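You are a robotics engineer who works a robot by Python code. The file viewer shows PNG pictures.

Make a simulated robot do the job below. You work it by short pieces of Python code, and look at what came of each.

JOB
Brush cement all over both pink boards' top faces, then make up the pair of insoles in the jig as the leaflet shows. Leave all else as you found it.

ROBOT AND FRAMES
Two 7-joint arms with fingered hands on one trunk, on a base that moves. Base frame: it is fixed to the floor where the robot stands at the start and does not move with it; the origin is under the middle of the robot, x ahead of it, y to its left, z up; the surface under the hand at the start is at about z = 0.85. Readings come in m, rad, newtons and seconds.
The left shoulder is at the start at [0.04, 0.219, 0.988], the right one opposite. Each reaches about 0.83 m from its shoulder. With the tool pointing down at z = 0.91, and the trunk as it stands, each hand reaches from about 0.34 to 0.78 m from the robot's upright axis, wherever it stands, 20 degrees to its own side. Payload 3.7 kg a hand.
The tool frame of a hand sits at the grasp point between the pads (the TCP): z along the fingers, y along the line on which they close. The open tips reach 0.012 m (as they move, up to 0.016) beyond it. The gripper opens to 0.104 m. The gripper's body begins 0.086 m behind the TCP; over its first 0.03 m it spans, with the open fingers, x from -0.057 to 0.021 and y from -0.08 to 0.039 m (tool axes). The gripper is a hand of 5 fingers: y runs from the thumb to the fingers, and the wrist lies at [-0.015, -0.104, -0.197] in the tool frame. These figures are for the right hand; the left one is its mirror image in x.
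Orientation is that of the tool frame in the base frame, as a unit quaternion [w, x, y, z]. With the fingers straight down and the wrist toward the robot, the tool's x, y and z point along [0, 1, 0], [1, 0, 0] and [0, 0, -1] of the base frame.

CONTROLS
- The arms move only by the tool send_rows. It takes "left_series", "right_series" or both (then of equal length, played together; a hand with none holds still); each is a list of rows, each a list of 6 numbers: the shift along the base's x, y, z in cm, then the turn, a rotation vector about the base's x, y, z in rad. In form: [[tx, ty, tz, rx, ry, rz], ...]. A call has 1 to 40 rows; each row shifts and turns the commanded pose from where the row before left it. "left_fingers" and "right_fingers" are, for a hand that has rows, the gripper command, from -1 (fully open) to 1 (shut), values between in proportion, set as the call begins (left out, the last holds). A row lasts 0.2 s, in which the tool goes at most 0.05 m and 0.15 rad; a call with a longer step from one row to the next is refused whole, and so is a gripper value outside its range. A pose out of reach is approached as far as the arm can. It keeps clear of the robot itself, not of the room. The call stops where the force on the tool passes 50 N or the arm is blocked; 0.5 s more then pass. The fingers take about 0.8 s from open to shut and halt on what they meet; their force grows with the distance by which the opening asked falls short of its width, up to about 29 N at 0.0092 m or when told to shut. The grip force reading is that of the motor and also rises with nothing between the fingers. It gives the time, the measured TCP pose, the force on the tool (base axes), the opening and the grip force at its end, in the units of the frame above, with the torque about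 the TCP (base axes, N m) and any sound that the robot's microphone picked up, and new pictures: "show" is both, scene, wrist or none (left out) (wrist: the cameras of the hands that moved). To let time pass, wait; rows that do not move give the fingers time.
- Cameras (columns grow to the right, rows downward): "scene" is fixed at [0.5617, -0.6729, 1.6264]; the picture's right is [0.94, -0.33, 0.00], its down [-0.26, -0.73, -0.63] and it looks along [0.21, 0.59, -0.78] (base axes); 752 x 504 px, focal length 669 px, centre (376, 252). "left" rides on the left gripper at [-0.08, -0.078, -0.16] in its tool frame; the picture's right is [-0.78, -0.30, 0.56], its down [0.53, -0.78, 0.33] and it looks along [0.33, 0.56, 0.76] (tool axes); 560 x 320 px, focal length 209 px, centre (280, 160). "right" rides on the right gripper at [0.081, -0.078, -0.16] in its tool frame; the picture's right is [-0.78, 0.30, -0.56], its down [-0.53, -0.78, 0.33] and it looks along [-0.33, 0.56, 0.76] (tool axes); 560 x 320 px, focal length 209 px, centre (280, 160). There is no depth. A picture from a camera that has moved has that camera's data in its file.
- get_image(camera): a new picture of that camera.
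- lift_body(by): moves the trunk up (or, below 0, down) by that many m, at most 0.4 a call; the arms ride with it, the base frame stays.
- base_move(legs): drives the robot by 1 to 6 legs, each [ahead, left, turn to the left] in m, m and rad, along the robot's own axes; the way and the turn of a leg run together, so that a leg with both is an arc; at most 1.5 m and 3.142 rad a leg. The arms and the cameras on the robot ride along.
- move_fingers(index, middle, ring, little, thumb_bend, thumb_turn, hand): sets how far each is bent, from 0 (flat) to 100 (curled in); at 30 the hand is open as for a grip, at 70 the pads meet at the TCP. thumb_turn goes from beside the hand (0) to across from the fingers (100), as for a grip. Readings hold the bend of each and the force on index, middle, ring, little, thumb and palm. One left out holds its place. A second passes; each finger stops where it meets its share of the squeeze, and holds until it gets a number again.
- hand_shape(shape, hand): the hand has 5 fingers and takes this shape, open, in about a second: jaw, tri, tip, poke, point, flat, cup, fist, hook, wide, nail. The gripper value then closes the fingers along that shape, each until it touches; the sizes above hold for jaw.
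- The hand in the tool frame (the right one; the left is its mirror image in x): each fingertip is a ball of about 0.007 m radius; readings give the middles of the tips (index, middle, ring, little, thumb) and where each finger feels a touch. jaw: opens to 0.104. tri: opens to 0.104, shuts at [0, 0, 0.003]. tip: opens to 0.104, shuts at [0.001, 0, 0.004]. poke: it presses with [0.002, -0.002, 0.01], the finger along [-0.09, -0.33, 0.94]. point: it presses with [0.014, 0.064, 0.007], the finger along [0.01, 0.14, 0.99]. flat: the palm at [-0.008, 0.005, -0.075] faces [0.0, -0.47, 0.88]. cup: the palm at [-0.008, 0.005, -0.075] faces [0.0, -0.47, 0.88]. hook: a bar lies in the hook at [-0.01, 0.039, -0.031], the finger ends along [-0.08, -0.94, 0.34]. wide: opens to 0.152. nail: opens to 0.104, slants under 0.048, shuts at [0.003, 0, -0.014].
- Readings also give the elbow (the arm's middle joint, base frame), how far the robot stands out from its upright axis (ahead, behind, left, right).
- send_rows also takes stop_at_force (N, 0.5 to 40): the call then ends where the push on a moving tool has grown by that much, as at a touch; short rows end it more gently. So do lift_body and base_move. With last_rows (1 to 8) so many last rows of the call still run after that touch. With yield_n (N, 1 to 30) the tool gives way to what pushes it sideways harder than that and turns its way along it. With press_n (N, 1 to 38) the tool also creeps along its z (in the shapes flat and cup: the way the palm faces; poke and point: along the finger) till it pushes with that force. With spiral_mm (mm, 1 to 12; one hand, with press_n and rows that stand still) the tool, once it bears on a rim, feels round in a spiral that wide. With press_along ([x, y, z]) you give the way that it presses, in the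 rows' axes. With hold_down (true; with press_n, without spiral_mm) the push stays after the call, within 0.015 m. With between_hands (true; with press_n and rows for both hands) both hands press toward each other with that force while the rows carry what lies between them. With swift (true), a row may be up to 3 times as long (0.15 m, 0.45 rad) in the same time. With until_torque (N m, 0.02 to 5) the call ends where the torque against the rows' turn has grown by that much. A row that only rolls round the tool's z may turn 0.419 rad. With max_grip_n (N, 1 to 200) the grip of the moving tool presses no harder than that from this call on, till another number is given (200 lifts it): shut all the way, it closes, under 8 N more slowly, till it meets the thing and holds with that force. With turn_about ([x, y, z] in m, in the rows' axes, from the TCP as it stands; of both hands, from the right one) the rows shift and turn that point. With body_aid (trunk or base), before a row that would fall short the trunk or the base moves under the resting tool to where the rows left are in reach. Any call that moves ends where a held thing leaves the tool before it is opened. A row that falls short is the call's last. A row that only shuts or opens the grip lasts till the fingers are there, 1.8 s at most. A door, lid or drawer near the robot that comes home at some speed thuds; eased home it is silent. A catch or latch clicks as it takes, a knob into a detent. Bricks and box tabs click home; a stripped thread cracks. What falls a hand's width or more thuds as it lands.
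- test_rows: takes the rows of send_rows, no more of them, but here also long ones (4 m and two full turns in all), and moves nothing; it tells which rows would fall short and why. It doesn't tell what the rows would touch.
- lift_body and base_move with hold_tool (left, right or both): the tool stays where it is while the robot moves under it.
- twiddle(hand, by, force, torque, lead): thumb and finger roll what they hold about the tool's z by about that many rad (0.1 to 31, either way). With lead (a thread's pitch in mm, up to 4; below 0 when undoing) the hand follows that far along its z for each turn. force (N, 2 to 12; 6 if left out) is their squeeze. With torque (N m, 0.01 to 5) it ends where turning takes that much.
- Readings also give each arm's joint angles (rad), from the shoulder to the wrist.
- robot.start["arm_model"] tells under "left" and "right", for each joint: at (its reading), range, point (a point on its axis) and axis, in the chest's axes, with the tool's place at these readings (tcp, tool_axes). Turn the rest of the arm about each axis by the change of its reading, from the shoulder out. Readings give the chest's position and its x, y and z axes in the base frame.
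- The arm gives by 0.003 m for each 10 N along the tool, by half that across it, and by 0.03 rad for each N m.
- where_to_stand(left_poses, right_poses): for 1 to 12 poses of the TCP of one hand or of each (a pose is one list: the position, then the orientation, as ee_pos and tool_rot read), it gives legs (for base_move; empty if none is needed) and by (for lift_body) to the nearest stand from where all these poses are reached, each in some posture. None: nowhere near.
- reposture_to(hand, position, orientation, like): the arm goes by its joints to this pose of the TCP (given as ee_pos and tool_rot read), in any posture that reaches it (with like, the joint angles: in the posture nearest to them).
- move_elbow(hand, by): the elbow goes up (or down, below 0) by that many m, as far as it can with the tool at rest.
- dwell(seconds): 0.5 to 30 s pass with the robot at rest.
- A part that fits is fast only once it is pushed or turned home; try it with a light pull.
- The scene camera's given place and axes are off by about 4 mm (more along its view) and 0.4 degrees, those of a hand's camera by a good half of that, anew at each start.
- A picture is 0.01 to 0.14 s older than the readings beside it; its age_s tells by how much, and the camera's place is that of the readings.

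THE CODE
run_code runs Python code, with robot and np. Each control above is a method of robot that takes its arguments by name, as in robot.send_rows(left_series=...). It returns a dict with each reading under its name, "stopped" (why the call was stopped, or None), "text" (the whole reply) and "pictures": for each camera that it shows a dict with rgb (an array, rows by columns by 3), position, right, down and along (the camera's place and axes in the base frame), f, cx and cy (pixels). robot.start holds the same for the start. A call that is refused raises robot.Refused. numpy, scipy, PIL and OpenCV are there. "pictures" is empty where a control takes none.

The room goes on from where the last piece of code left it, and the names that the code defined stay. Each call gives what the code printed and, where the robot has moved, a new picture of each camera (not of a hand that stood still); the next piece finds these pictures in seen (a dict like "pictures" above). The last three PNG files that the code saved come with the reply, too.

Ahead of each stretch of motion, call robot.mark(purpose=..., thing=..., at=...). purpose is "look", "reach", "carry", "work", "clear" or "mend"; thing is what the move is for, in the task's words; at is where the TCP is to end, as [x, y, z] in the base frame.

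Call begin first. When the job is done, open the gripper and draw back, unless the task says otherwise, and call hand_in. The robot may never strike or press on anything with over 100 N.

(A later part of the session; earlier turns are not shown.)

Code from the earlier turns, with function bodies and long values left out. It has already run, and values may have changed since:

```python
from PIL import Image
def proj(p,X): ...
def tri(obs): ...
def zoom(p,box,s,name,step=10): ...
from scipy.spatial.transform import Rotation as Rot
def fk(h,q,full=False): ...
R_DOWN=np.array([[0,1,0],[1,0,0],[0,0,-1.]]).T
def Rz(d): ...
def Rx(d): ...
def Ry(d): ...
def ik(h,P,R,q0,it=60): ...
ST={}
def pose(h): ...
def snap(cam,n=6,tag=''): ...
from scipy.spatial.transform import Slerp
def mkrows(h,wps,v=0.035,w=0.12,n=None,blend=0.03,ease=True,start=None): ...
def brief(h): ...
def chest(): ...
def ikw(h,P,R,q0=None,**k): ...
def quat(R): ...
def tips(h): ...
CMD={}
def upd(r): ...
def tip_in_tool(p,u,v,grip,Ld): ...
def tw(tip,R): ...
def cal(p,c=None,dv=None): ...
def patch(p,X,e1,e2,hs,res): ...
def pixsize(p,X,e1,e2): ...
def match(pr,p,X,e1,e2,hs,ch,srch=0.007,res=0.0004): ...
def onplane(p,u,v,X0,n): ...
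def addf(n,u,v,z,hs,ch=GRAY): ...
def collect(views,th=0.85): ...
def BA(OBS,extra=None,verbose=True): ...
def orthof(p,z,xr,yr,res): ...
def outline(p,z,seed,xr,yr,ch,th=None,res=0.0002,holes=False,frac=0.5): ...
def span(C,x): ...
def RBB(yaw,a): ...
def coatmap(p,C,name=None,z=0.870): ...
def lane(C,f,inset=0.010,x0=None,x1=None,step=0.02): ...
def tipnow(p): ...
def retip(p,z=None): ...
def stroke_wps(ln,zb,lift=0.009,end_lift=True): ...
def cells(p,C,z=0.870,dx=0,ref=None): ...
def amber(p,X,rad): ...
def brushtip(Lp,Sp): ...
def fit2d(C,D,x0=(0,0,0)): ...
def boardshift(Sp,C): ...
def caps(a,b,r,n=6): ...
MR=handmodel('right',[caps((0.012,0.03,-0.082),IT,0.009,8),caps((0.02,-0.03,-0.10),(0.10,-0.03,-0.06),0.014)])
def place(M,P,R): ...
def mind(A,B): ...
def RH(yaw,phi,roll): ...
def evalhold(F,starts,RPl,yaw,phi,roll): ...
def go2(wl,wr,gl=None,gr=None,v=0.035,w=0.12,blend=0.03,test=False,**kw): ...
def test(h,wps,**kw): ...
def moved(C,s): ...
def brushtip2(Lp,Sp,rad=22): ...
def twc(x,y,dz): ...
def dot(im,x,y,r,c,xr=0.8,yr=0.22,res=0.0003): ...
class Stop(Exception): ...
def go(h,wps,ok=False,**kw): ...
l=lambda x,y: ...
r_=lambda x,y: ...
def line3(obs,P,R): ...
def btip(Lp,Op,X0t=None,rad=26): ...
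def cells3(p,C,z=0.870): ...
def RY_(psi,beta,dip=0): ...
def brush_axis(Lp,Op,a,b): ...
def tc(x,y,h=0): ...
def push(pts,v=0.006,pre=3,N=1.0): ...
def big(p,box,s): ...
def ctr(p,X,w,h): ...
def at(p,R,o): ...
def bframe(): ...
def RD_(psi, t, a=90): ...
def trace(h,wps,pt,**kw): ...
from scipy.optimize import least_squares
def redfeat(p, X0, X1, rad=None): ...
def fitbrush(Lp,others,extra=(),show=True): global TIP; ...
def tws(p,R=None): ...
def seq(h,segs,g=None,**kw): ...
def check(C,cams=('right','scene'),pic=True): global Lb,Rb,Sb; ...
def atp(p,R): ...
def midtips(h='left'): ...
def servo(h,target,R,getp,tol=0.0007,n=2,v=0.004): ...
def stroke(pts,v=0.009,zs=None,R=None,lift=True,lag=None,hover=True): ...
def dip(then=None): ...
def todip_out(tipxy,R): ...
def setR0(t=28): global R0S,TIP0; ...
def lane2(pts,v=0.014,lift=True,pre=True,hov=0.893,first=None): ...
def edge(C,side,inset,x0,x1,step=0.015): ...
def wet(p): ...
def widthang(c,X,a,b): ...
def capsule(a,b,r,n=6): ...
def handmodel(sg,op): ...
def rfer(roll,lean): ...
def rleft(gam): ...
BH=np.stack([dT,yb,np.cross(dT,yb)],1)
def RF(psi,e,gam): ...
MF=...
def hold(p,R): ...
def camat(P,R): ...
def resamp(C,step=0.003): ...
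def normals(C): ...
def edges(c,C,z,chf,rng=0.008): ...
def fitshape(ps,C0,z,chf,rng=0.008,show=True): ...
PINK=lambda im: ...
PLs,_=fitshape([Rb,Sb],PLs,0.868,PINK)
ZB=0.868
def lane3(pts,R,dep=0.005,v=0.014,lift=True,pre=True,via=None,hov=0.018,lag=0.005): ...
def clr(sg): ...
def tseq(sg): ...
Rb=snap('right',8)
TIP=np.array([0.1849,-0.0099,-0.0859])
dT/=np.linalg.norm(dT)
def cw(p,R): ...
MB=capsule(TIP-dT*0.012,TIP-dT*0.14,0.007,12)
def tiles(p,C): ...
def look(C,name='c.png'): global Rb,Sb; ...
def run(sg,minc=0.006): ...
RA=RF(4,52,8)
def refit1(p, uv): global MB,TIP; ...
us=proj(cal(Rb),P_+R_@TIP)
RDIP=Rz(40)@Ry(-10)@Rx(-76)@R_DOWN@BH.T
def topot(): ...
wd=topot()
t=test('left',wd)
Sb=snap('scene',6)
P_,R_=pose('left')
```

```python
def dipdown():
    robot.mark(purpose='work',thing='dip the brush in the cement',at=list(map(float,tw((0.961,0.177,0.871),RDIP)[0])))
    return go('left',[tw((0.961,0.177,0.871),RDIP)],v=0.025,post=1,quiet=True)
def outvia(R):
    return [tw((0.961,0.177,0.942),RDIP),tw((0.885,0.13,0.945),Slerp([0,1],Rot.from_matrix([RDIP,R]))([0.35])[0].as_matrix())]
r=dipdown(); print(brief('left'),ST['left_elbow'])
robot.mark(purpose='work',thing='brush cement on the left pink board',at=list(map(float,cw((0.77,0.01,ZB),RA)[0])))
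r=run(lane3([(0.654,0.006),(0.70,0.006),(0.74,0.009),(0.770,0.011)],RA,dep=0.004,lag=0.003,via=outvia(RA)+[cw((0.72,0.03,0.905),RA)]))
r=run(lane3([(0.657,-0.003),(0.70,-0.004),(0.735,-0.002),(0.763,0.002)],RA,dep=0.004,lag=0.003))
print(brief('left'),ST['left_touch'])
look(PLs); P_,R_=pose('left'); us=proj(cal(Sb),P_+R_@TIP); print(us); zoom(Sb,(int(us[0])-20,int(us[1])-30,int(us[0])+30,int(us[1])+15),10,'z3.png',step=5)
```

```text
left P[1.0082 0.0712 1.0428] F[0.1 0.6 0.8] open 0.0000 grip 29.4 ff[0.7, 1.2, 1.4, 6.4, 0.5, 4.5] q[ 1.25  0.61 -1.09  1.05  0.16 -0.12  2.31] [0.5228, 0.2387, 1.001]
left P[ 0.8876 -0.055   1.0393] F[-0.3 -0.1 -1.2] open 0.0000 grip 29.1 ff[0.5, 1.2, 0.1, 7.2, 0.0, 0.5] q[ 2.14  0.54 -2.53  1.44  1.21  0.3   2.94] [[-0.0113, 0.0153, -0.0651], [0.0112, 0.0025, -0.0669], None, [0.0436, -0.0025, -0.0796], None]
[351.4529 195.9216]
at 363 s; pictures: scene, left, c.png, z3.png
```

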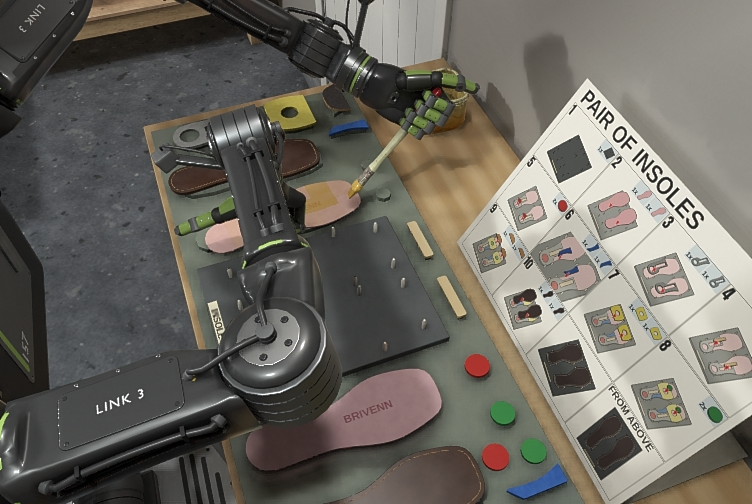

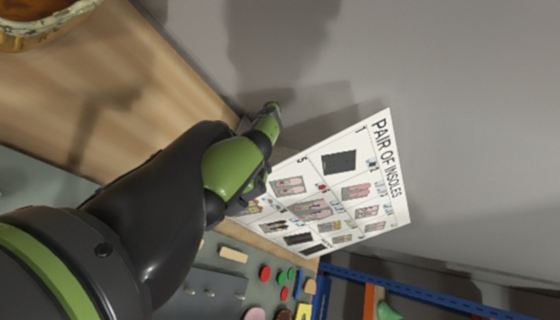

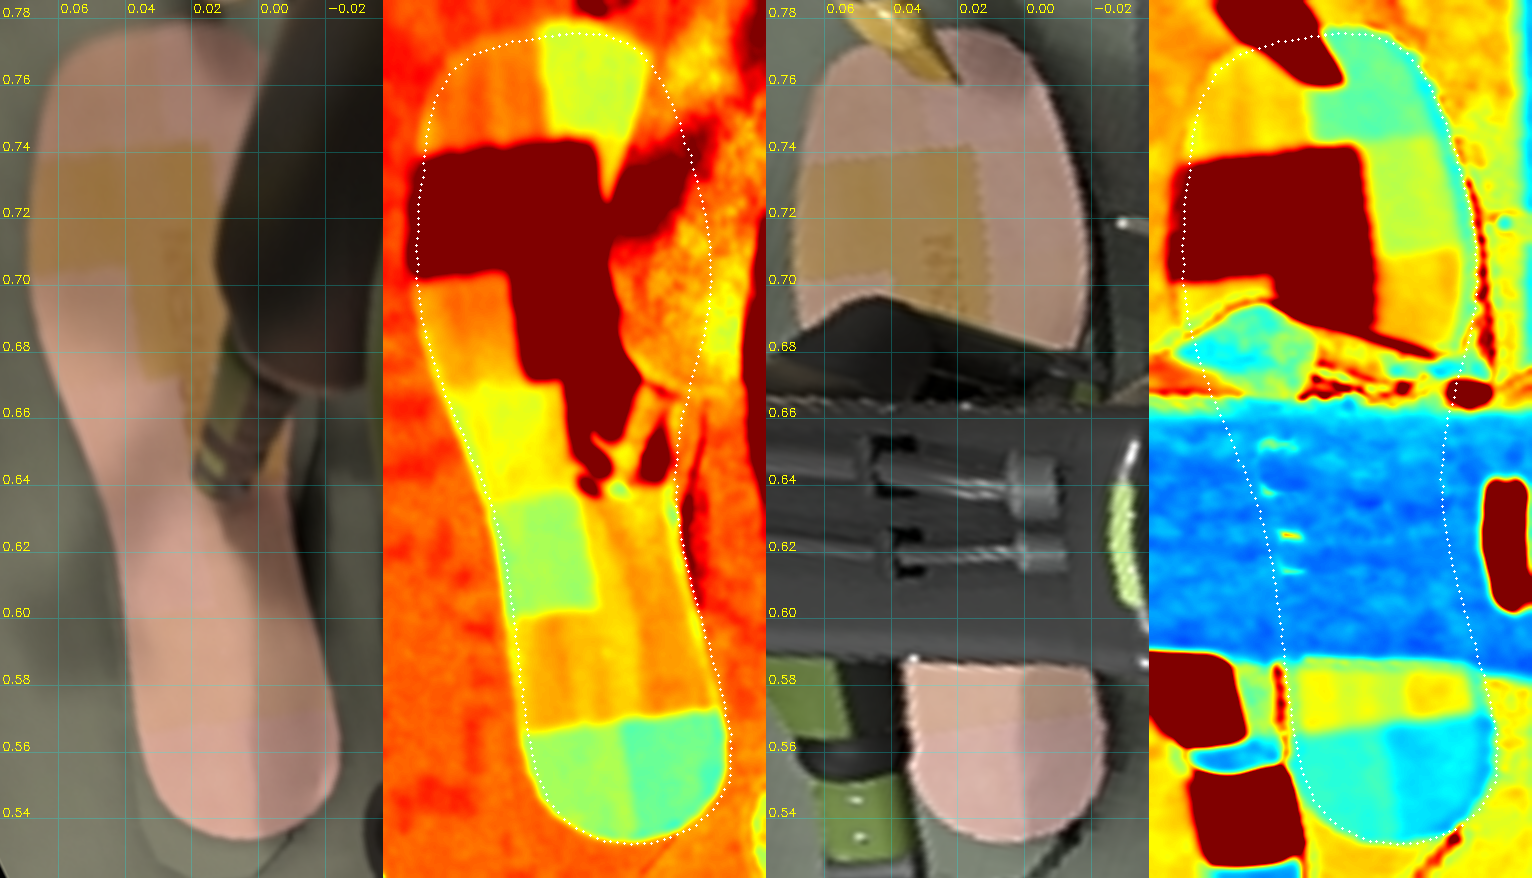

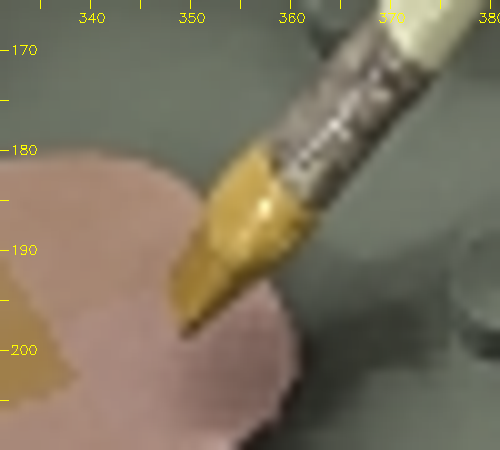

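```python
import inspect
Sx=snap('scene',6); Lx=snap('left',6); Rx_=snap('right',6)
Image.fromarray(big(Sx,(0,0,752,504),1.6)).save('a.png')
Image.fromarray(np.vstack([big(Lx,(0,0,560,320),2),big(Rx_,(0,0,560,320),2)])).save('b.png')
look(PLs)
print(brief('left'));print(brief('right'))
print(tips('left'))
print([k for k in ST.keys()])
```

```text
left P[ 0.8876 -0.055   1.0393] F[-0.3 -0.1 -1.2] open 0.0000 grip 29.1 ff[0.5, 1.2, 0.1, 7.2, 0.0, 0.5] q[ 2.14  0.54 -2.53  1.44  1.21  0.3   2.94]
right P[ 0.6072 -0.0841  0.8983] F[-0.3 -0.5  5.4] open 0.1476 grip 2.5 ff[4.9, 0.0, 0.1, 0.0, 0.1, 0.0] q[ 1.73  0.1  -1.59  1.65  1.6  -1.43  0.38]
[[0.8754 0.0096 1.0455]
 [0.8643 0.0091 1.032 ]
 [0.8505 0.0136 1.0176]
 [0.8413 0.0125 1.0041]
 [0.9396 0.0024 1.0432]]
['stopped', 'clock', 'left_ee_pos', 'left_tool_rot', 'left_wrist_force', 'left_ft_torque', 'left_opening', 'left_grasp_force', 'left_shape', 'left_bend', 'left_finger forces', 'left_fingertips', 'left_joint angles', 'left_elbow', 'right_ee_pos', 'right_tool_rot', 'right_wrist_force', 'right_ft_torque', 'right_opening', 'right_grasp_force', 'right_shape', 'right_bend', 'right_finger forces', 'right_fingertips', 'right_joint angles', 'right_elbow', 'trunk travel left (down, up)', 'robot x, y, heading', 'stands out', 'chest position', 'chest axes', 'arm_model', "left joints allow a turn about the tool's z of", 'left_touch', 'stopped in row 6 (left hand)', 'left_mean force', 'right_mean force', 'stopped in row 2 (left hand)', 'right_touch', "right joints allow a turn about the tool's z of", 'right_still pressing with', 'stopped in row 1 (left hand)', 'stopped in row 5 (left hand)', 'stopped in row 10 (left hand)', 'stopped in row 9 (left hand)']
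at 363 s; pictures: a.png, b.png, c.png
```

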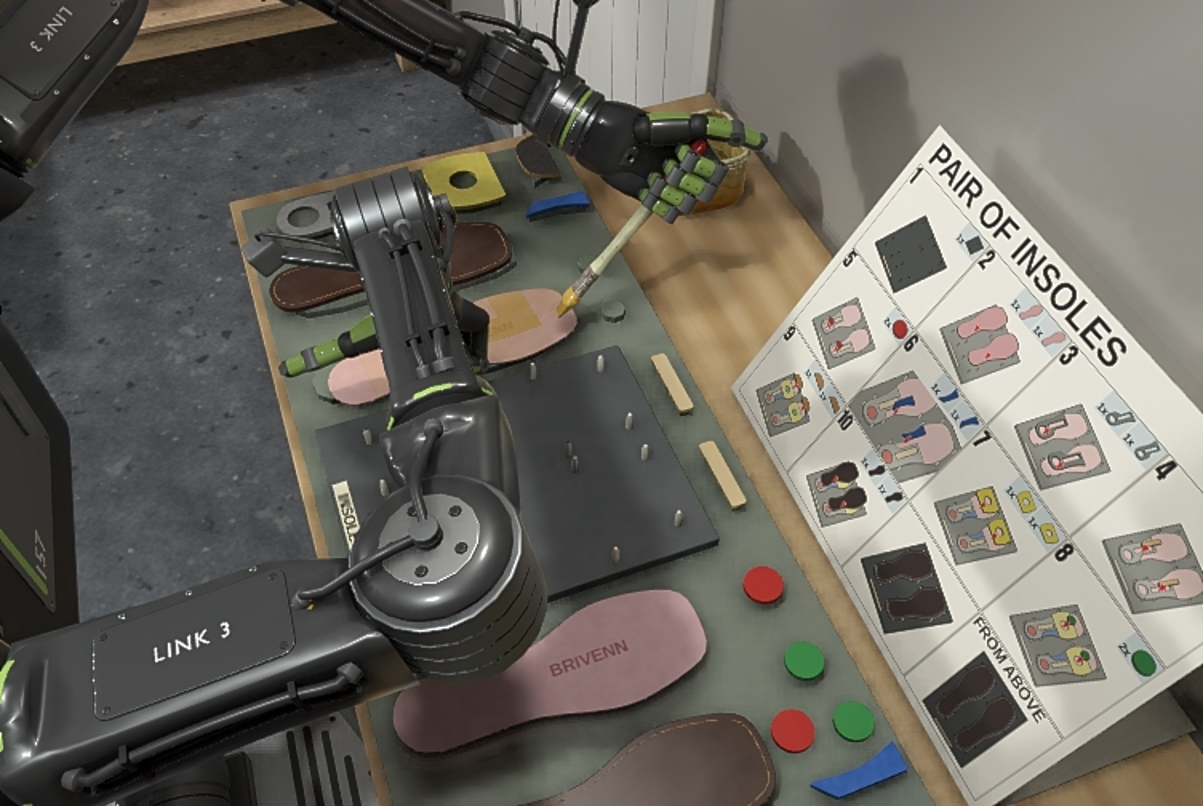

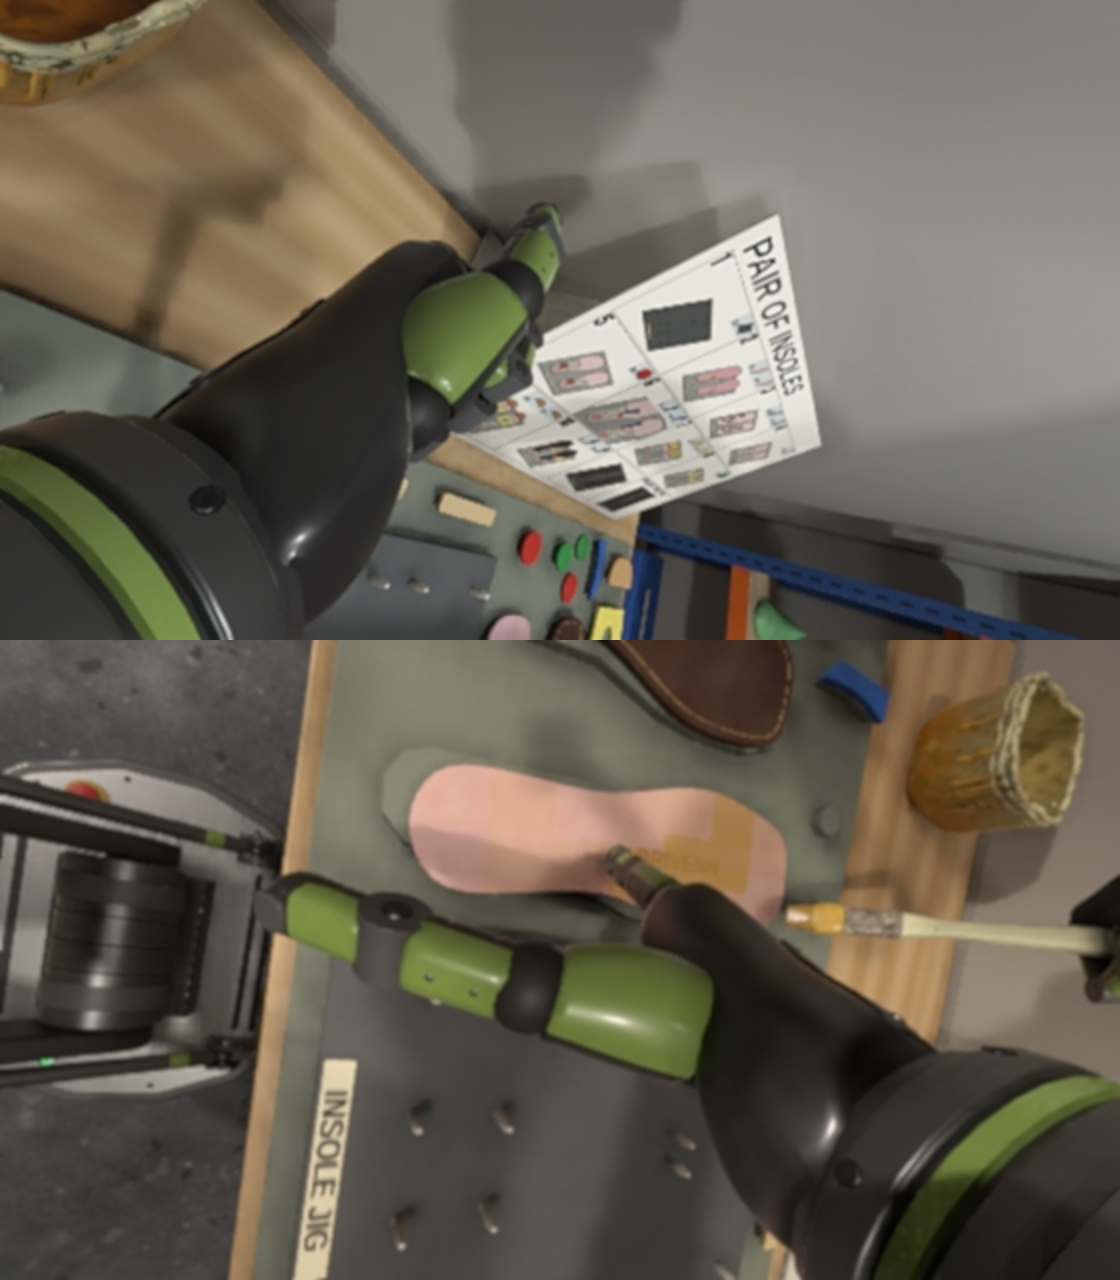

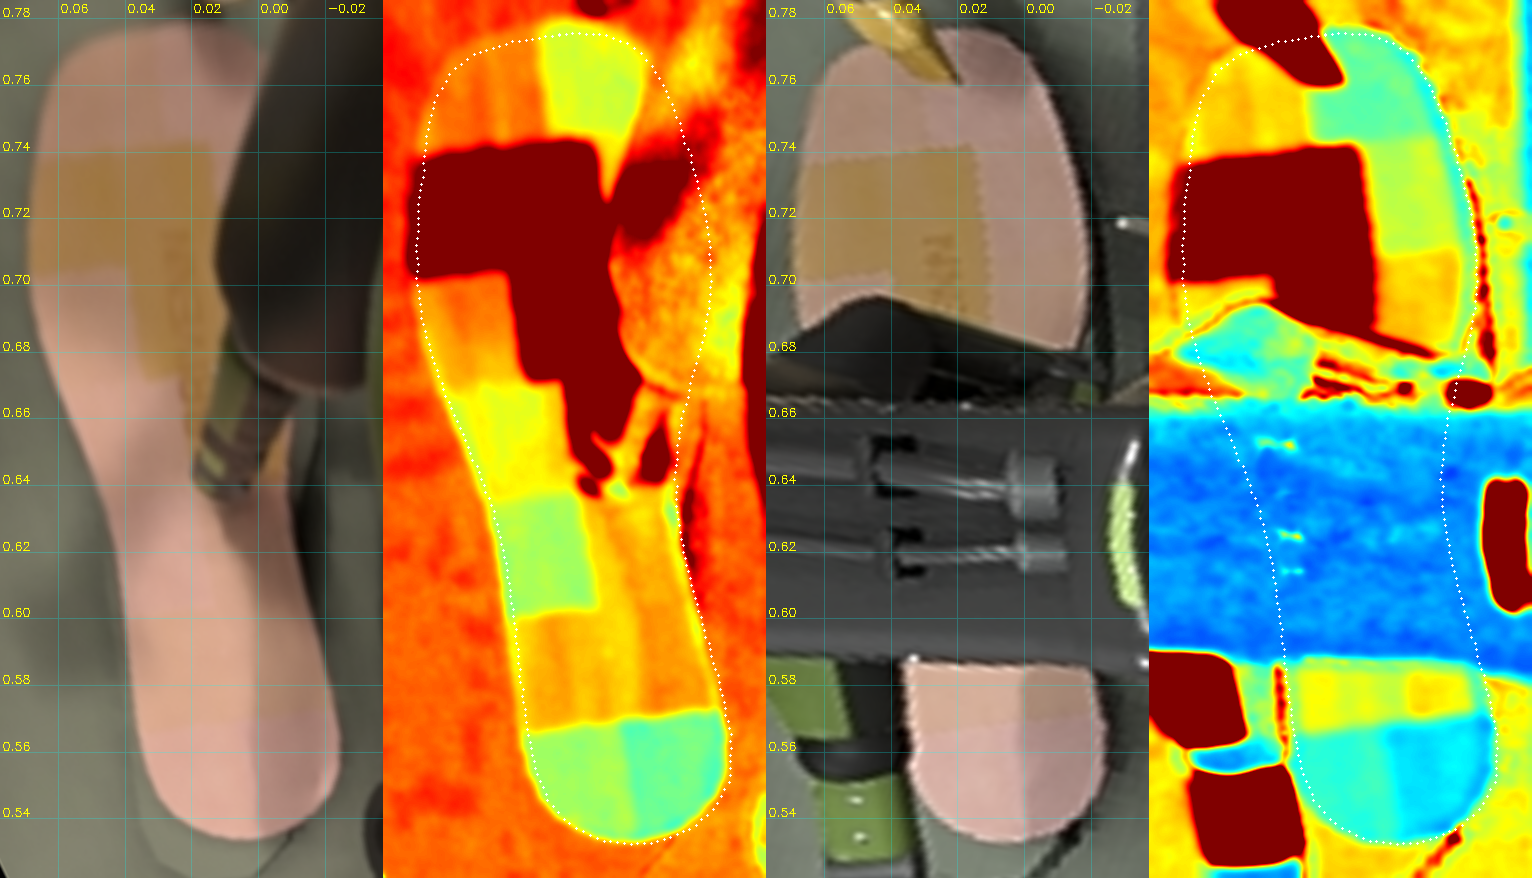

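```python
a=zoom(Sx,(335,60,485,210),6,None); b=zoom(Rx_,(380,95,560,175),6,None)
Image.fromarray(a).save('a.png'); Image.fromarray(b).save('b.png')
print(ST['left_touch']); print(ST['left_bend']); 
P_,R_=pose('left'); print(R_); print((tips('left')-P_)@R_)
for p in (Sx,Rx_):
    c=cal(p); print(proj(c,P_+R_@TIP),proj(c,P_+R_@(TIP-0.14*dT)))
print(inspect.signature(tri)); print(BH)
```

```text
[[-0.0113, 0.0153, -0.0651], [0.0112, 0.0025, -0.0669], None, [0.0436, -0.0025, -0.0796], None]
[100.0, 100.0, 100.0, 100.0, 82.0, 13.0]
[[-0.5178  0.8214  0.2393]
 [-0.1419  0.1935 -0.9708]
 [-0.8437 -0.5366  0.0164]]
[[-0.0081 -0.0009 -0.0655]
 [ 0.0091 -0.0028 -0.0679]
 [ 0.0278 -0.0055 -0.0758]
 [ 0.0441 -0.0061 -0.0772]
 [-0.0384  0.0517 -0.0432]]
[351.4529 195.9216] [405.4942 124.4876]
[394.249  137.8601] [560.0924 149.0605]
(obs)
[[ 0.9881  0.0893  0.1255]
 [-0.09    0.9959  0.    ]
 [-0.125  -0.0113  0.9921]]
at 363 s; pictures: a.png, b.png
```

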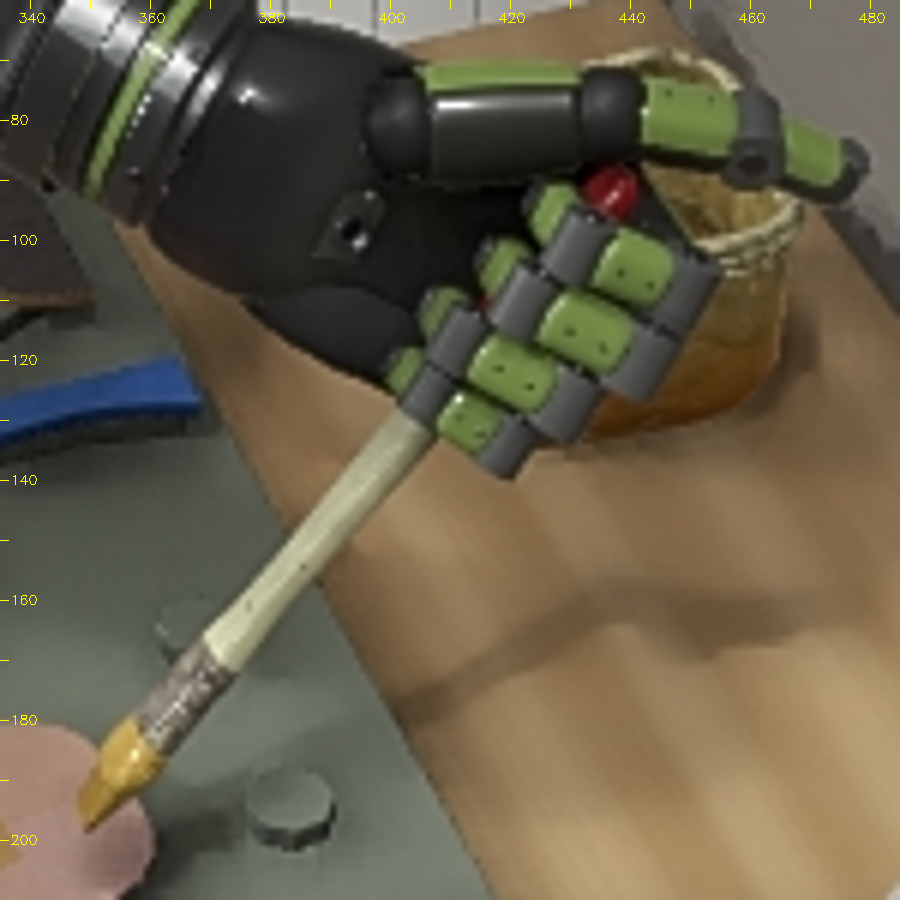

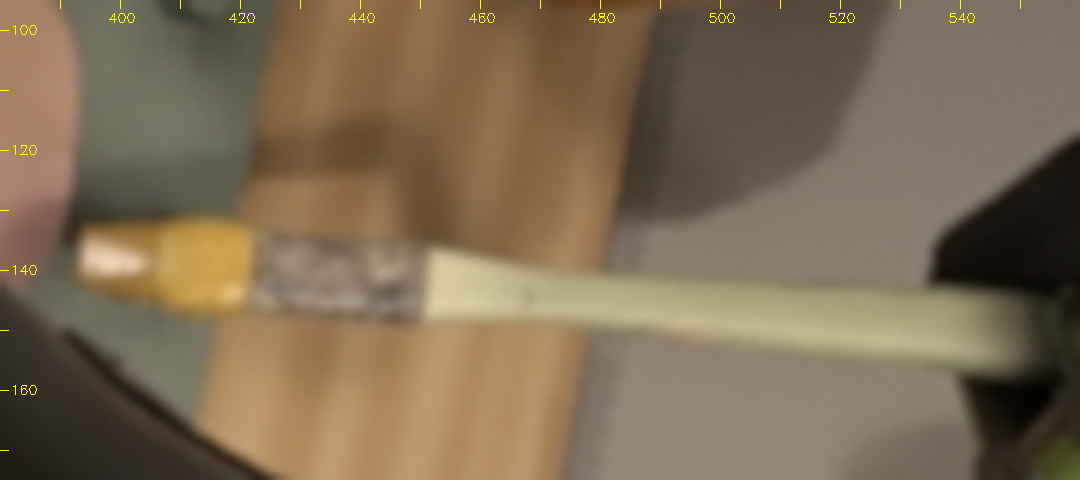

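```python
cS,cR=cal(Sx),cal(Rx_)
for nm,a,b in [('tip',(349,196),(393,137.3)),('fb',(359.8,182.8),(422,140.3)),('fh',(371.8,168.5),(451,142.3))]:
    o=tri([(cS,a),(cR,b)])
    X=o[0] if isinstance(o,tuple) else o
    print(nm,o,(X-P_)@R_)
print(TIP,dT)
print(RA, R_)
```

```text
Traceback (most recent call last):
  File "code154", line 3, in <module>
    o=tri([(cS,a),(cR,b)])
  File "code3", line 13, in tri
    for p,u,v in obs:
        ^^^^^
ValueError: not enough values to unpack (expected 3, got 2)
at 363 s; pictures: none, as the robot has not moved
```

```python
for nm,a,b in [('tip',(349,196),(393,137.3)),('fb',(359.8,182.8),(422,140.3)),('fh',(371.8,168.5),(451,142.3))]:
    o=tri([(cS,*a),(cR,*b)])
    X=o[0] if isinstance(o,tuple) else o
    print(nm,o,(X-P_)@R_)
print(TIP,dT)
print(RA, R_)
```

```text
tip (array([0.7555, 0.0037, 0.8911]), [array([-0.,  0.]), array([ 0., -0.])]) [ 0.1851 -0.0177 -0.091 ]
fb (array([0.7731, 0.0033, 0.9151]), [array([ 0. , -0.5]), array([-0.7,  0.4])]) [ 0.1558 -0.0161 -0.0861]
fh (array([0.7928, 0.0056, 0.9354]), [array([ 0. , -0.1]), array([-0.2,  0.1])]) [ 0.1281 -0.0104 -0.0832]
[ 0.184  -0.0138 -0.0902] [ 0.9894 -0.095  -0.11  ]
[[-0.5158  0.8209  0.2452]
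 [-0.1482  0.1963 -0.9693]
 [-0.8438 -0.5363  0.0204]] [[-0.5178  0.8214  0.2393]
 [-0.1419  0.1935 -0.9708]
 [-0.8437 -0.5366  0.0164]]
at 363 s; pictures: none, as the robot has not moved
```

```python
TIP=np.array([0.185,-0.0177,-0.091]); dT=np.array([0.983,-0.126,-0.13]); dT/=np.linalg.norm(dT); MB=capsule(TIP-dT*0.012,TIP-dT*0.14,0.007,12)
print([np.round(j['range'],2) for j in robot.start['arm_model']['left']['joints']] if 'joints' in robot.start['arm_model']['left'] else robot.start['arm_model']['left'].keys())
print(ST['left_elbow'],ST['right_elbow'],ST['chest position'],ST['trunk travel left (down, up)'])
for q0 in ([1.4,0.85,-1.3,1.4,2.1,-0.5,1.4],[1.7,0.7,-1.9,1.4,2.0,-0.2,2.0],None):
    print(ikw('left',P_,R_,q0))
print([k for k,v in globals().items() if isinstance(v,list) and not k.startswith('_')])
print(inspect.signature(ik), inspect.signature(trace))
```

```text
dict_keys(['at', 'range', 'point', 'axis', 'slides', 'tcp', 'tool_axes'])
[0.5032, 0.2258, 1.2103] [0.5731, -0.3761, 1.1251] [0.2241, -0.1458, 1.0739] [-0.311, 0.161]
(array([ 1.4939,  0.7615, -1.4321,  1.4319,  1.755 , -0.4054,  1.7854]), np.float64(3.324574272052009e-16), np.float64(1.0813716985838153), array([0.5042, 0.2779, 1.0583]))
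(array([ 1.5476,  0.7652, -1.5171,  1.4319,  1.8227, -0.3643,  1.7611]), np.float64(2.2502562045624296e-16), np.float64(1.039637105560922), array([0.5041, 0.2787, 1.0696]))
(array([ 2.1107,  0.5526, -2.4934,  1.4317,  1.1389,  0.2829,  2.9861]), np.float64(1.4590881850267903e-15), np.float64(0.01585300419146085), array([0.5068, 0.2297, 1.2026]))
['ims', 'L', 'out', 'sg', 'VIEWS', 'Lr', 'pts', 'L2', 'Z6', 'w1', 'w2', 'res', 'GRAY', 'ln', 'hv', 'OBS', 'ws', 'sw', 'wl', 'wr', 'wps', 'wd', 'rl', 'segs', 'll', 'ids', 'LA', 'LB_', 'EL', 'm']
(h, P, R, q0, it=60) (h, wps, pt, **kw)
at 363 s; pictures: none, as the robot has not moved
```

```python
robot.mark(purpose='work',thing='brush cement on the left pink board',at=list(map(float,P_)))
r=upd(robot.move_elbow(hand='left',by=-0.14)); print(r['stopped'],brief('left'),ST['left_elbow'])
for x in np.arange(0.535,0.776,0.01): print('%.3f'%x,np.round(span(PLs,x),4))
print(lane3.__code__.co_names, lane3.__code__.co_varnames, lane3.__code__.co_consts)
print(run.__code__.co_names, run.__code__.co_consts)
```

```text
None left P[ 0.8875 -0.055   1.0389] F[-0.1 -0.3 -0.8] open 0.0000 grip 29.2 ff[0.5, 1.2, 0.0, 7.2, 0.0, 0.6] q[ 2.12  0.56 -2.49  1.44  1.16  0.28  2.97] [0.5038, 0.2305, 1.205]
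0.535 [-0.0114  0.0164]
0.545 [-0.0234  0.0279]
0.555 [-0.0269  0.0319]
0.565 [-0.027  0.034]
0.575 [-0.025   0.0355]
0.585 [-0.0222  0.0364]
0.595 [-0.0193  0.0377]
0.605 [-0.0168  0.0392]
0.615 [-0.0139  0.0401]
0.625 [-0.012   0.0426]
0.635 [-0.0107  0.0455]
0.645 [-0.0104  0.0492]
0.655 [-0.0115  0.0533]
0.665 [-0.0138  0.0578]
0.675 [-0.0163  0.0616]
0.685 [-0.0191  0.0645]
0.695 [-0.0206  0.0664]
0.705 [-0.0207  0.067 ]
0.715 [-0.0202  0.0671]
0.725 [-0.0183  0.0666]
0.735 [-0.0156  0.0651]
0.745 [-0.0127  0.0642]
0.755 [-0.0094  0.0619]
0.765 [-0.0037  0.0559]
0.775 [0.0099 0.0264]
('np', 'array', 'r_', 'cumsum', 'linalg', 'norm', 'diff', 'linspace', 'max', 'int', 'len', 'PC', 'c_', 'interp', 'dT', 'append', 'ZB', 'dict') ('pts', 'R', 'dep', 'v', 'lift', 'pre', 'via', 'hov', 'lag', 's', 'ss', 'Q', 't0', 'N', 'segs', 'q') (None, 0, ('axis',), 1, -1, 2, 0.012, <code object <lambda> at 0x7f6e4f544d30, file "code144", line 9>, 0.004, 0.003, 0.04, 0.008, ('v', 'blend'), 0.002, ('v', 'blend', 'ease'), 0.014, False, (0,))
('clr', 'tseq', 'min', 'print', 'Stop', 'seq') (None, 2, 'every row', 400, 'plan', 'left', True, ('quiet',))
at 364 s; pictures: scene
```

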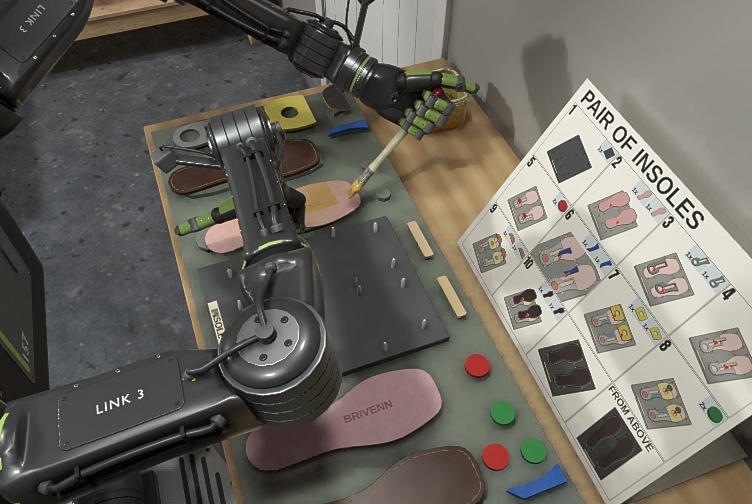

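```python
print(r['text'][:700])
am=robot.start['arm_model']['left']; print(np.round(am['range'],2)); print(np.round(am['axis'],2))
P_,R_=pose('left'); q=np.array(ST['left_joint angles']); qg=np.array([1.4939,0.7615,-1.4321,1.4319,1.755,-0.4054,1.7854])
for t in np.linspace(0,1,9):
    o=ikw('left',P_,R_,q*(1-t)+qg*t,it=8); print(np.round(o[0],2),'%.4f'%o[1],np.round(o[3],3))
```

```text
clock: 363.9
left_ee_pos: [0.8875, -0.055, 1.0389]
left_tool_rot: [0.416, 0.261, 0.651, -0.579]
left_wrist_force: [-0.1, -0.3, -0.8]
left_ft_torque: [0.01, 0.0, 0.05]
left_opening: 0.0
left_grasp_force: 29.2
left_shape: hook
left_bend: [100.0, 100.0, 100.0, 100.0, 82.0, 13.0]
left_finger forces: [0.5, 1.2, 0.0, 7.2, 0.0, 0.6]
left_fingertips: [[-0.0081, -0.0009, -0.0655], [0.0091, -0.0028, -0.0679], [0.0278, -0.0055, -0.0758], [0.0441, -0.0061, -0.0772], [-0.0384, 0.0517, -0.0432]]
left_touch: [[-0.0114, 0.016, -0.0648], [0.011, 0.0029, -0.0671], -, [0.0429, -0.0026, -0.0787], -]
left_joint angles: [2.121, 0.557, -2.494, 1.445, 1.159, 0.276, 2.969]
left_elbow: [0.5038, 0.2305, 1.205]
left ha
[[-1.15  2.97]
 [-0.4   2.57]
 [-2.57  2.57]
 [ 0.03  2.51]
 [-2.86  2.86]
 [-2.01  2.01]
 [-3.    3.  ]]
[[ 0.   -1.   -0.  ]
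 [ 0.   -0.    1.  ]
 [-0.73 -0.69  0.  ]
 [ 0.52 -0.55 -0.65]
 [-0.26  0.63 -0.73]
 [-0.55 -0.72 -0.42]
 [-0.6  -0.    0.8 ]]
[ 2.11  0.55 -2.5   1.43  1.15  0.29  2.98] 0.0000 [0.507 0.229 1.203]
[ 2.12  0.54 -2.51  1.43  1.17  0.3   2.97] 0.0000 [0.507 0.227 1.205]
[ 2.13  0.53 -2.54  1.43  1.22  0.31  2.94] 0.0000 [0.507 0.223 1.209]
[ 2.14  0.52 -2.56  1.43  1.24  0.32  2.93] 0.0000 [0.507 0.221 1.211]
[ 1.62  0.76 -1.64  1.43  1.94 -0.31  1.71] 0.0000 [0.504 0.279 1.086]
[ 1.62  0.76 -1.63  1.43  1.92 -0.31  1.71] 0.0000 [0.504 0.279 1.084]
[ 1.58  0.77 -1.57  1.43  1.87 -0.34  1.74] 0.0000 [0.504 0.279 1.077]
[ 1.54  0.76 -1.5   1.43  1.81 -0.37  1.77] 0.0000 [0.504 0.279 1.067]
[ 1.49  0.76 -1.43  1.43  1.75 -0.41  1.79] 0.0000 [0.504 0.278 1.058]
at 364 s; pictures: none, as the robot has not moved
```

```python
CMD['left']=(pose('left')[0],RA)
pts=[(0.749,0.001),(0.749,0.034),(0.757,0.036),(0.757,0.001),(0.764,0.006),(0.765,0.03),(0.760,0.052)]
sg=lane3(pts,RA,dep=0.004,lag=0.003)
for wps,o in sg: print(o,[np.round(w[0]+w[1]@TIP,4) for w in wps][:30])
print(clr(sg)); print(tseq(sg)[:600])
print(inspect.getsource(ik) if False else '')
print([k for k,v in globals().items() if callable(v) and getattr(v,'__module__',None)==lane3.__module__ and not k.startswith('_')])
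```

```text
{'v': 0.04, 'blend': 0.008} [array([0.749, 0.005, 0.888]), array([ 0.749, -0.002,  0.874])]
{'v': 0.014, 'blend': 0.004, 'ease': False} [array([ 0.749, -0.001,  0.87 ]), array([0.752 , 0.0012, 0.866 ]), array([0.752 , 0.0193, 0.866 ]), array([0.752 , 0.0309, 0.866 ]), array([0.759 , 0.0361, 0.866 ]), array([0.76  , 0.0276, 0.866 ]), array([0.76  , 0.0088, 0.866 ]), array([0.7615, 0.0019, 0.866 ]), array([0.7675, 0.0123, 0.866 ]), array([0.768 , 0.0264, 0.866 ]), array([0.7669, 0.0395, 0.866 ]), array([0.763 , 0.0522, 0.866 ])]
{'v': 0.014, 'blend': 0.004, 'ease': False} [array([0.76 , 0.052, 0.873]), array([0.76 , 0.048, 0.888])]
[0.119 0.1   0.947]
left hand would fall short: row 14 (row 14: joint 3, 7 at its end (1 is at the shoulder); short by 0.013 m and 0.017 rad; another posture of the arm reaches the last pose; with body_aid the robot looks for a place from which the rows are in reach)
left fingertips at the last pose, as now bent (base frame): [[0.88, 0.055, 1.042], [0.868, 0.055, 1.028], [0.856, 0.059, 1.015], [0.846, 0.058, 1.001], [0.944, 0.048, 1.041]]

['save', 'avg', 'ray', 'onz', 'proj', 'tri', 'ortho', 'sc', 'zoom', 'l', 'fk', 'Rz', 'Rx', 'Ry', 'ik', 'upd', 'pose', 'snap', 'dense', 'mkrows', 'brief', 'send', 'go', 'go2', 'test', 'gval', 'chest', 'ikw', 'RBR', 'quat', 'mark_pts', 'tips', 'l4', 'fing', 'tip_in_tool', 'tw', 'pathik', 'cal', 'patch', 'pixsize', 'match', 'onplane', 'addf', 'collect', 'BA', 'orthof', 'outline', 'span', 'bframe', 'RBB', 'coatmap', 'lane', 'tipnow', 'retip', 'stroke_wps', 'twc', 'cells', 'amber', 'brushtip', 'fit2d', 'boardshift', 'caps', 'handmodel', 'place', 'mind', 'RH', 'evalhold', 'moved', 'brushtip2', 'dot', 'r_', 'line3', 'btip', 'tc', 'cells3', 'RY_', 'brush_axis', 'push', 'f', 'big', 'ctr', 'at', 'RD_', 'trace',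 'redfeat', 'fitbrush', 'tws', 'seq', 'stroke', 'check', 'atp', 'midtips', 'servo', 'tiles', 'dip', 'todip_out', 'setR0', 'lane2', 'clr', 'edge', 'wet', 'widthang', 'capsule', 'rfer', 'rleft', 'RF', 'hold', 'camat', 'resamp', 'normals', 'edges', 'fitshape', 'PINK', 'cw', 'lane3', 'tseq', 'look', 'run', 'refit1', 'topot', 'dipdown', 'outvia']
at 364 s; pictures: scene
```

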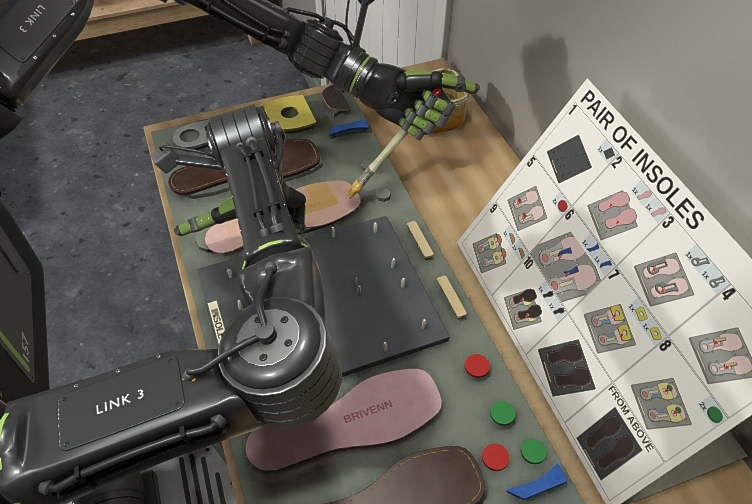

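```python
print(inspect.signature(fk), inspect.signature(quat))
c,A=chest(); q=np.array(ST['left_joint angles']); print(fk('left',q))
M=place(MR,*pose('right'))
for dz in (0.0,0.02):
  Pt=tw((0.752,0.0,0.89+dz),RA)[0]
  qt,e,mg,el=ikw('left',Pt,RA,[1.6,0.76,-1.6,1.43,1.9,-0.33,1.7]); print(np.round(qt,2),e,el)
  for t in np.linspace(0,1,9):
    o=fk('left',q*(1-t)+qt*t); p=A@o[0]+c; R=A@o[1]
    print('%.2f'%t,np.round(p,3),'tip',np.round(p+R@TIP,3),'clr %.3f %.3f'%(mind(place(MF,p,R),M),mind(place(MB,p,R),M)))
```

```text
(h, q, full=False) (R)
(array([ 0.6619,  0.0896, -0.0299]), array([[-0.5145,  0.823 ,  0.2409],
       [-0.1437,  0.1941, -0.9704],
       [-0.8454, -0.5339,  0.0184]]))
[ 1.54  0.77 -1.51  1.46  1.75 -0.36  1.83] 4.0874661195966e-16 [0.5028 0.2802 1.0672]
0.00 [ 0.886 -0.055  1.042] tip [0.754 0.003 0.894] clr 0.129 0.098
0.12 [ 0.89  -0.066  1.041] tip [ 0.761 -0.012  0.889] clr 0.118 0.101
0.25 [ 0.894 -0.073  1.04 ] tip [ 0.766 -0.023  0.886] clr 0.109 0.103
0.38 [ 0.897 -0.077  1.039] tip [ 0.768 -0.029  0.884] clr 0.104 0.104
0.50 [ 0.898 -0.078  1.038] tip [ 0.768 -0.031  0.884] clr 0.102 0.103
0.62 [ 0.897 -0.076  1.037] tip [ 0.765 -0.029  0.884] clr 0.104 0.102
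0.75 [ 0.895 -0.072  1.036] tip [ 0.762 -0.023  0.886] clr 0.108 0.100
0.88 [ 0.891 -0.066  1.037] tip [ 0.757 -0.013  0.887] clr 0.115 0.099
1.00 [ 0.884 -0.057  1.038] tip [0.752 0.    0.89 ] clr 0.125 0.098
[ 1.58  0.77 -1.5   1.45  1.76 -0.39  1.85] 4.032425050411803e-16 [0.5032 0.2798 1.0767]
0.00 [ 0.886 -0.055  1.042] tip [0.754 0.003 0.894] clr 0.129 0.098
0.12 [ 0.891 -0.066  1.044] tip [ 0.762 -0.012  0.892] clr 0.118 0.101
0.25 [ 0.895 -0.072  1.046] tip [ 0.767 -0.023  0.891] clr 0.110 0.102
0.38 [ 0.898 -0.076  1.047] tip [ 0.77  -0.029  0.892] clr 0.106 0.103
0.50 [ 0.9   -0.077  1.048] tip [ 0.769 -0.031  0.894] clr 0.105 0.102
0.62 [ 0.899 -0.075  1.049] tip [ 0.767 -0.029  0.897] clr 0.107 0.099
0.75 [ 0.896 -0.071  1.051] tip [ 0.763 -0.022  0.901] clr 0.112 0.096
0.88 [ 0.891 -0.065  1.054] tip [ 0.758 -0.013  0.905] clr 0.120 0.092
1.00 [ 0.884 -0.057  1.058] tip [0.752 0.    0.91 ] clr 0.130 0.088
at 364 s; pictures: none, as the robot has not moved
```

```python
Pt=tw((0.752,0.0,0.915),RA)[0]
robot.mark(purpose='mend',thing='arm posture for brushing the left pink board',at=list(map(float,Pt)))
r=upd(robot.reposture_to(hand='left',position=list(map(float,Pt)),orientation=list(map(float,quat(RA))),like=[1.52,0.77,-1.45,1.45,1.75,-0.4,1.8]))
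print(r['stopped'],brief('left'),ST['left_elbow']); CMD['left']=(pose('left')[0],RA)
sg=lane3(pts,RA,dep=0.004,lag=0.003); print(clr(sg)); print(tseq(sg)[:200])
```

```text
Traceback (most recent call last):
  File "code161", line 3, in <module>
    r=upd(robot.reposture_to(hand='left',position=list(map(float,Pt)),orientation=list(map(float,quat(RA))),like=[1.52,0.77,-1.45,1.45,1.75,-0.4,1.8]))
          ~~~~~~~~~~~~~~~~~~^^^^^^^^^^^^^^^^^^^^^^^^^^^^^^^^^^^^^^^^^^^^^^^^^^^^^^^^^^^^^^^^^^^^^^^^^^^^^^^^^^^^^^^^^^^^^^^^^^^^^^^^^^^^^^^^^^^^^^^^^^
Refused: it found no way there; nothing moved
at 364 s; pictures: scene
```

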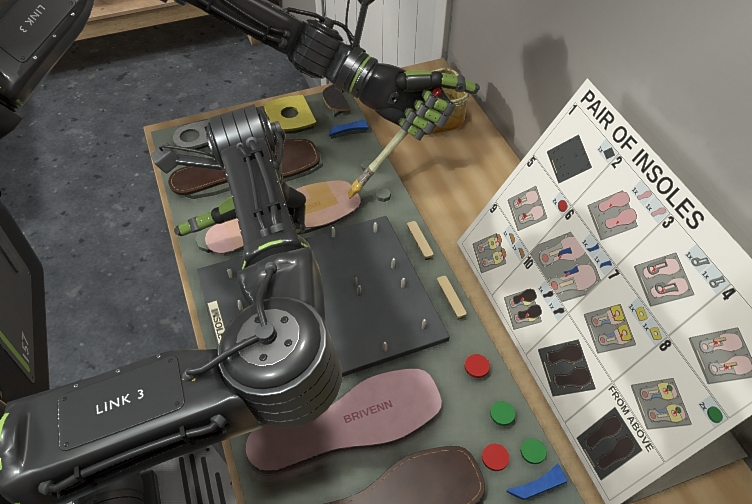

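```python
print(quat(RA),ST['left_tool_rot'])
done=False
for tipp in [(0.752,0.01,0.93),(0.752,0.02,0.95),(0.74,0.04,0.97)]:
    Pt=tw(tipp,RA)[0]
    qt,e,mg,el=ikw('left',Pt,RA,[1.55,0.76,-1.5,1.43,1.8,-0.4,1.8])
    robot.mark(purpose='mend',thing='arm posture for brushing the left pink board',at=list(map(float,Pt)))
    try:
        r=upd(robot.reposture_to(hand='left',position=list(map(float,Pt)),orientation=list(map(float,quat(RA))),like=list(map(float,qt))))
        print(tipp,r['stopped'],brief('left'),ST['left_elbow']); CMD['left']=(pose('left')[0],RA); done=True; break
    except robot.Refused as ex: print(tipp,ex)
print(brief('right'))
```

```text
[0.41861458646201927, 0.2585902244385169, 0.6503355417296973, -0.5787543580736226] [0.416, 0.261, 0.651, -0.579]
(0.752, 0.01, 0.93) it found no way there; nothing moved
(0.752, 0.02, 0.95) it found no way there; nothing moved
(0.74, 0.04, 0.97) it found no way there; nothing moved
right P[ 0.6071 -0.0839  0.8982] F[-0.2 -0.1  5.1] open 0.1476 grip 2.2 ff[5.3, 0.1, 0.1, 0.0, 0.0, 0.0] q[ 1.73  0.1  -1.59  1.65  1.6  -1.43  0.38]
at 364 s; pictures: scene
```

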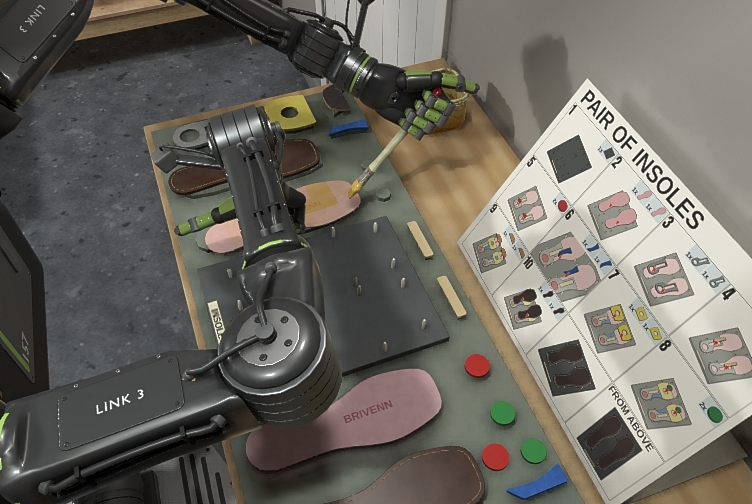

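```python
q=np.array(ST['left_joint angles']); c,A=chest()
def RFinv(R):
    s=least_squares(lambda x:Rot.from_matrix(RF(*x)@R.T).as_rotvec(),[4,52,8]); return np.round(s.x,1)
for d in (0,-0.2,-0.4,-0.6,-0.8):
    qq=q.copy(); qq[5]+=d; o=fk('left',qq); R=A@o[1]; p=A@o[0]+c; print(d,RFinv(R),np.round(p+R@TIP,3))
# continuation with small steps
def cont(wps,q0):
    st=CMD['left']; P,R=st[0].copy(),st[1]; q=np.array(q0); out=[]
    for x in mkrows('left',wps,start=st,v=0.01,w=0.04):
        P=P+np.array(x[:3])/100; R=Rot.from_rotvec(x[3:]).as_matrix()@R; q,e,mg,el=ikw('left',P,R,q,it=6); out.append(np.r_[q,e,el[2]])
    return np.array(out)
for o in [(4,52,8),(20,52,8),(-15,52,8),(4,52,-15),(4,52,25),(4,70,8),(4,40,8),(20,52,-15),(-15,52,25),(-15,52,-15),(20,52,25)]:
    t=cont([tw((0.752,0.0,0.895),RF(*o))],q); print(o,np.round(t[-1],2))
```

```text
0 [ 3.7 52.   8.1] [0.754 0.003 0.894]
-0.2 [ 3.8 49.4 19.2] [0.758 0.028 0.882]
-0.4 [ 4.7 46.8 29.7] [0.758 0.055 0.872]
-0.6 [ 6.1 44.3 39.9] [0.753 0.082 0.866]
-0.8 [ 8.1 42.1 49.7] [0.744 0.108 0.863]
(4, 52, 8) [ 2.12  0.56 -2.48  1.46  1.17  0.26  2.96  0.    1.2 ]
(20, 52, 8) [ 1.68  0.83 -1.71  1.61  0.83 -0.39  2.92  0.    1.1 ]
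(-15, 52, 8) [ 2.12  0.39 -2.57  1.26  0.99  0.71  3.    0.08  1.21]
(4, 52, -15) [ 2.02  0.48 -2.57  1.21  1.1   0.87  3.    0.06  1.18]
(4, 52, 25) [ 1.92  0.68 -2.02  1.56  0.96 -0.37  2.89  0.    1.15]
(4, 70, 8) [ 1.48  0.9  -1.45  1.74  0.85 -0.19  2.49  0.    1.06]
(4, 40, 8) [ 2.16  0.36 -2.57  1.3   1.15  0.47  3.    0.16  1.23]
(20, 52, -15) [ 2.01  0.7  -2.38  1.45  1.21  0.45  2.89  0.    1.17]
(-15, 52, 25) [ 2.2   0.39 -2.57  1.43  1.08  0.3   3.    0.03  1.24]
(-15, 52, -15) [ 1.9   0.32 -2.57  0.88  0.98  1.25  3.    0.11  1.16]
(20, 52, 25) [ 1.67  0.75 -1.63  1.65  0.69 -0.8   3.    0.    1.1 ]
at 364 s; pictures: none, as the robot has not moved
```

```python
for o in [(14,56,10),(16,58,10),(12,60,12),(20,55,8)]:
    R=RF(*o); t=cont([tw((0.752,0.0,0.893),R)],q); sg=lane3(pts,R,dep=0.0035,lag=0.003,via=[tw((0.752,0.003,0.893),R)])
    print(o,np.round(t[-1],2),clr(sg),tseq(sg)[:120].replace('\n',' '))
```

```text
(14, 56, 10) [ 1.66  0.83 -1.67  1.63  0.84 -0.35  2.82  0.    1.09] [0.092 0.098 0.955] every row is in reach left fingertips at the last pose, as now bent (base frame): [[0.866, 0.073, 1.05], [0.855, 0.071, 
(16, 58, 10) [ 1.59  0.85 -1.57  1.68  0.71 -0.42  2.88  0.    1.08] [0.085 0.097 0.959] every row is in reach left fingertips at the last pose, as now bent (base frame): [[0.859, 0.075, 1.054], [0.85, 0.073, 
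(12, 60, 12) [ 1.59  0.85 -1.57  1.69  0.71 -0.4   2.83  0.    1.08] [0.082 0.097 0.963] every row is in reach left fingertips at the last pose, as now bent (base frame): [[0.855, 0.067, 1.058], [0.846, 0.065,
(20, 55, 8) [ 1.61  0.85 -1.6   1.66  0.72 -0.43  2.93  0.    1.08] [0.09  0.097 0.953] every row is in reach left fingertips at the last pose, as now bent (base frame): [[0.865, 0.085, 1.049], [0.855, 0.082,
at 364 s; pictures: scene
```

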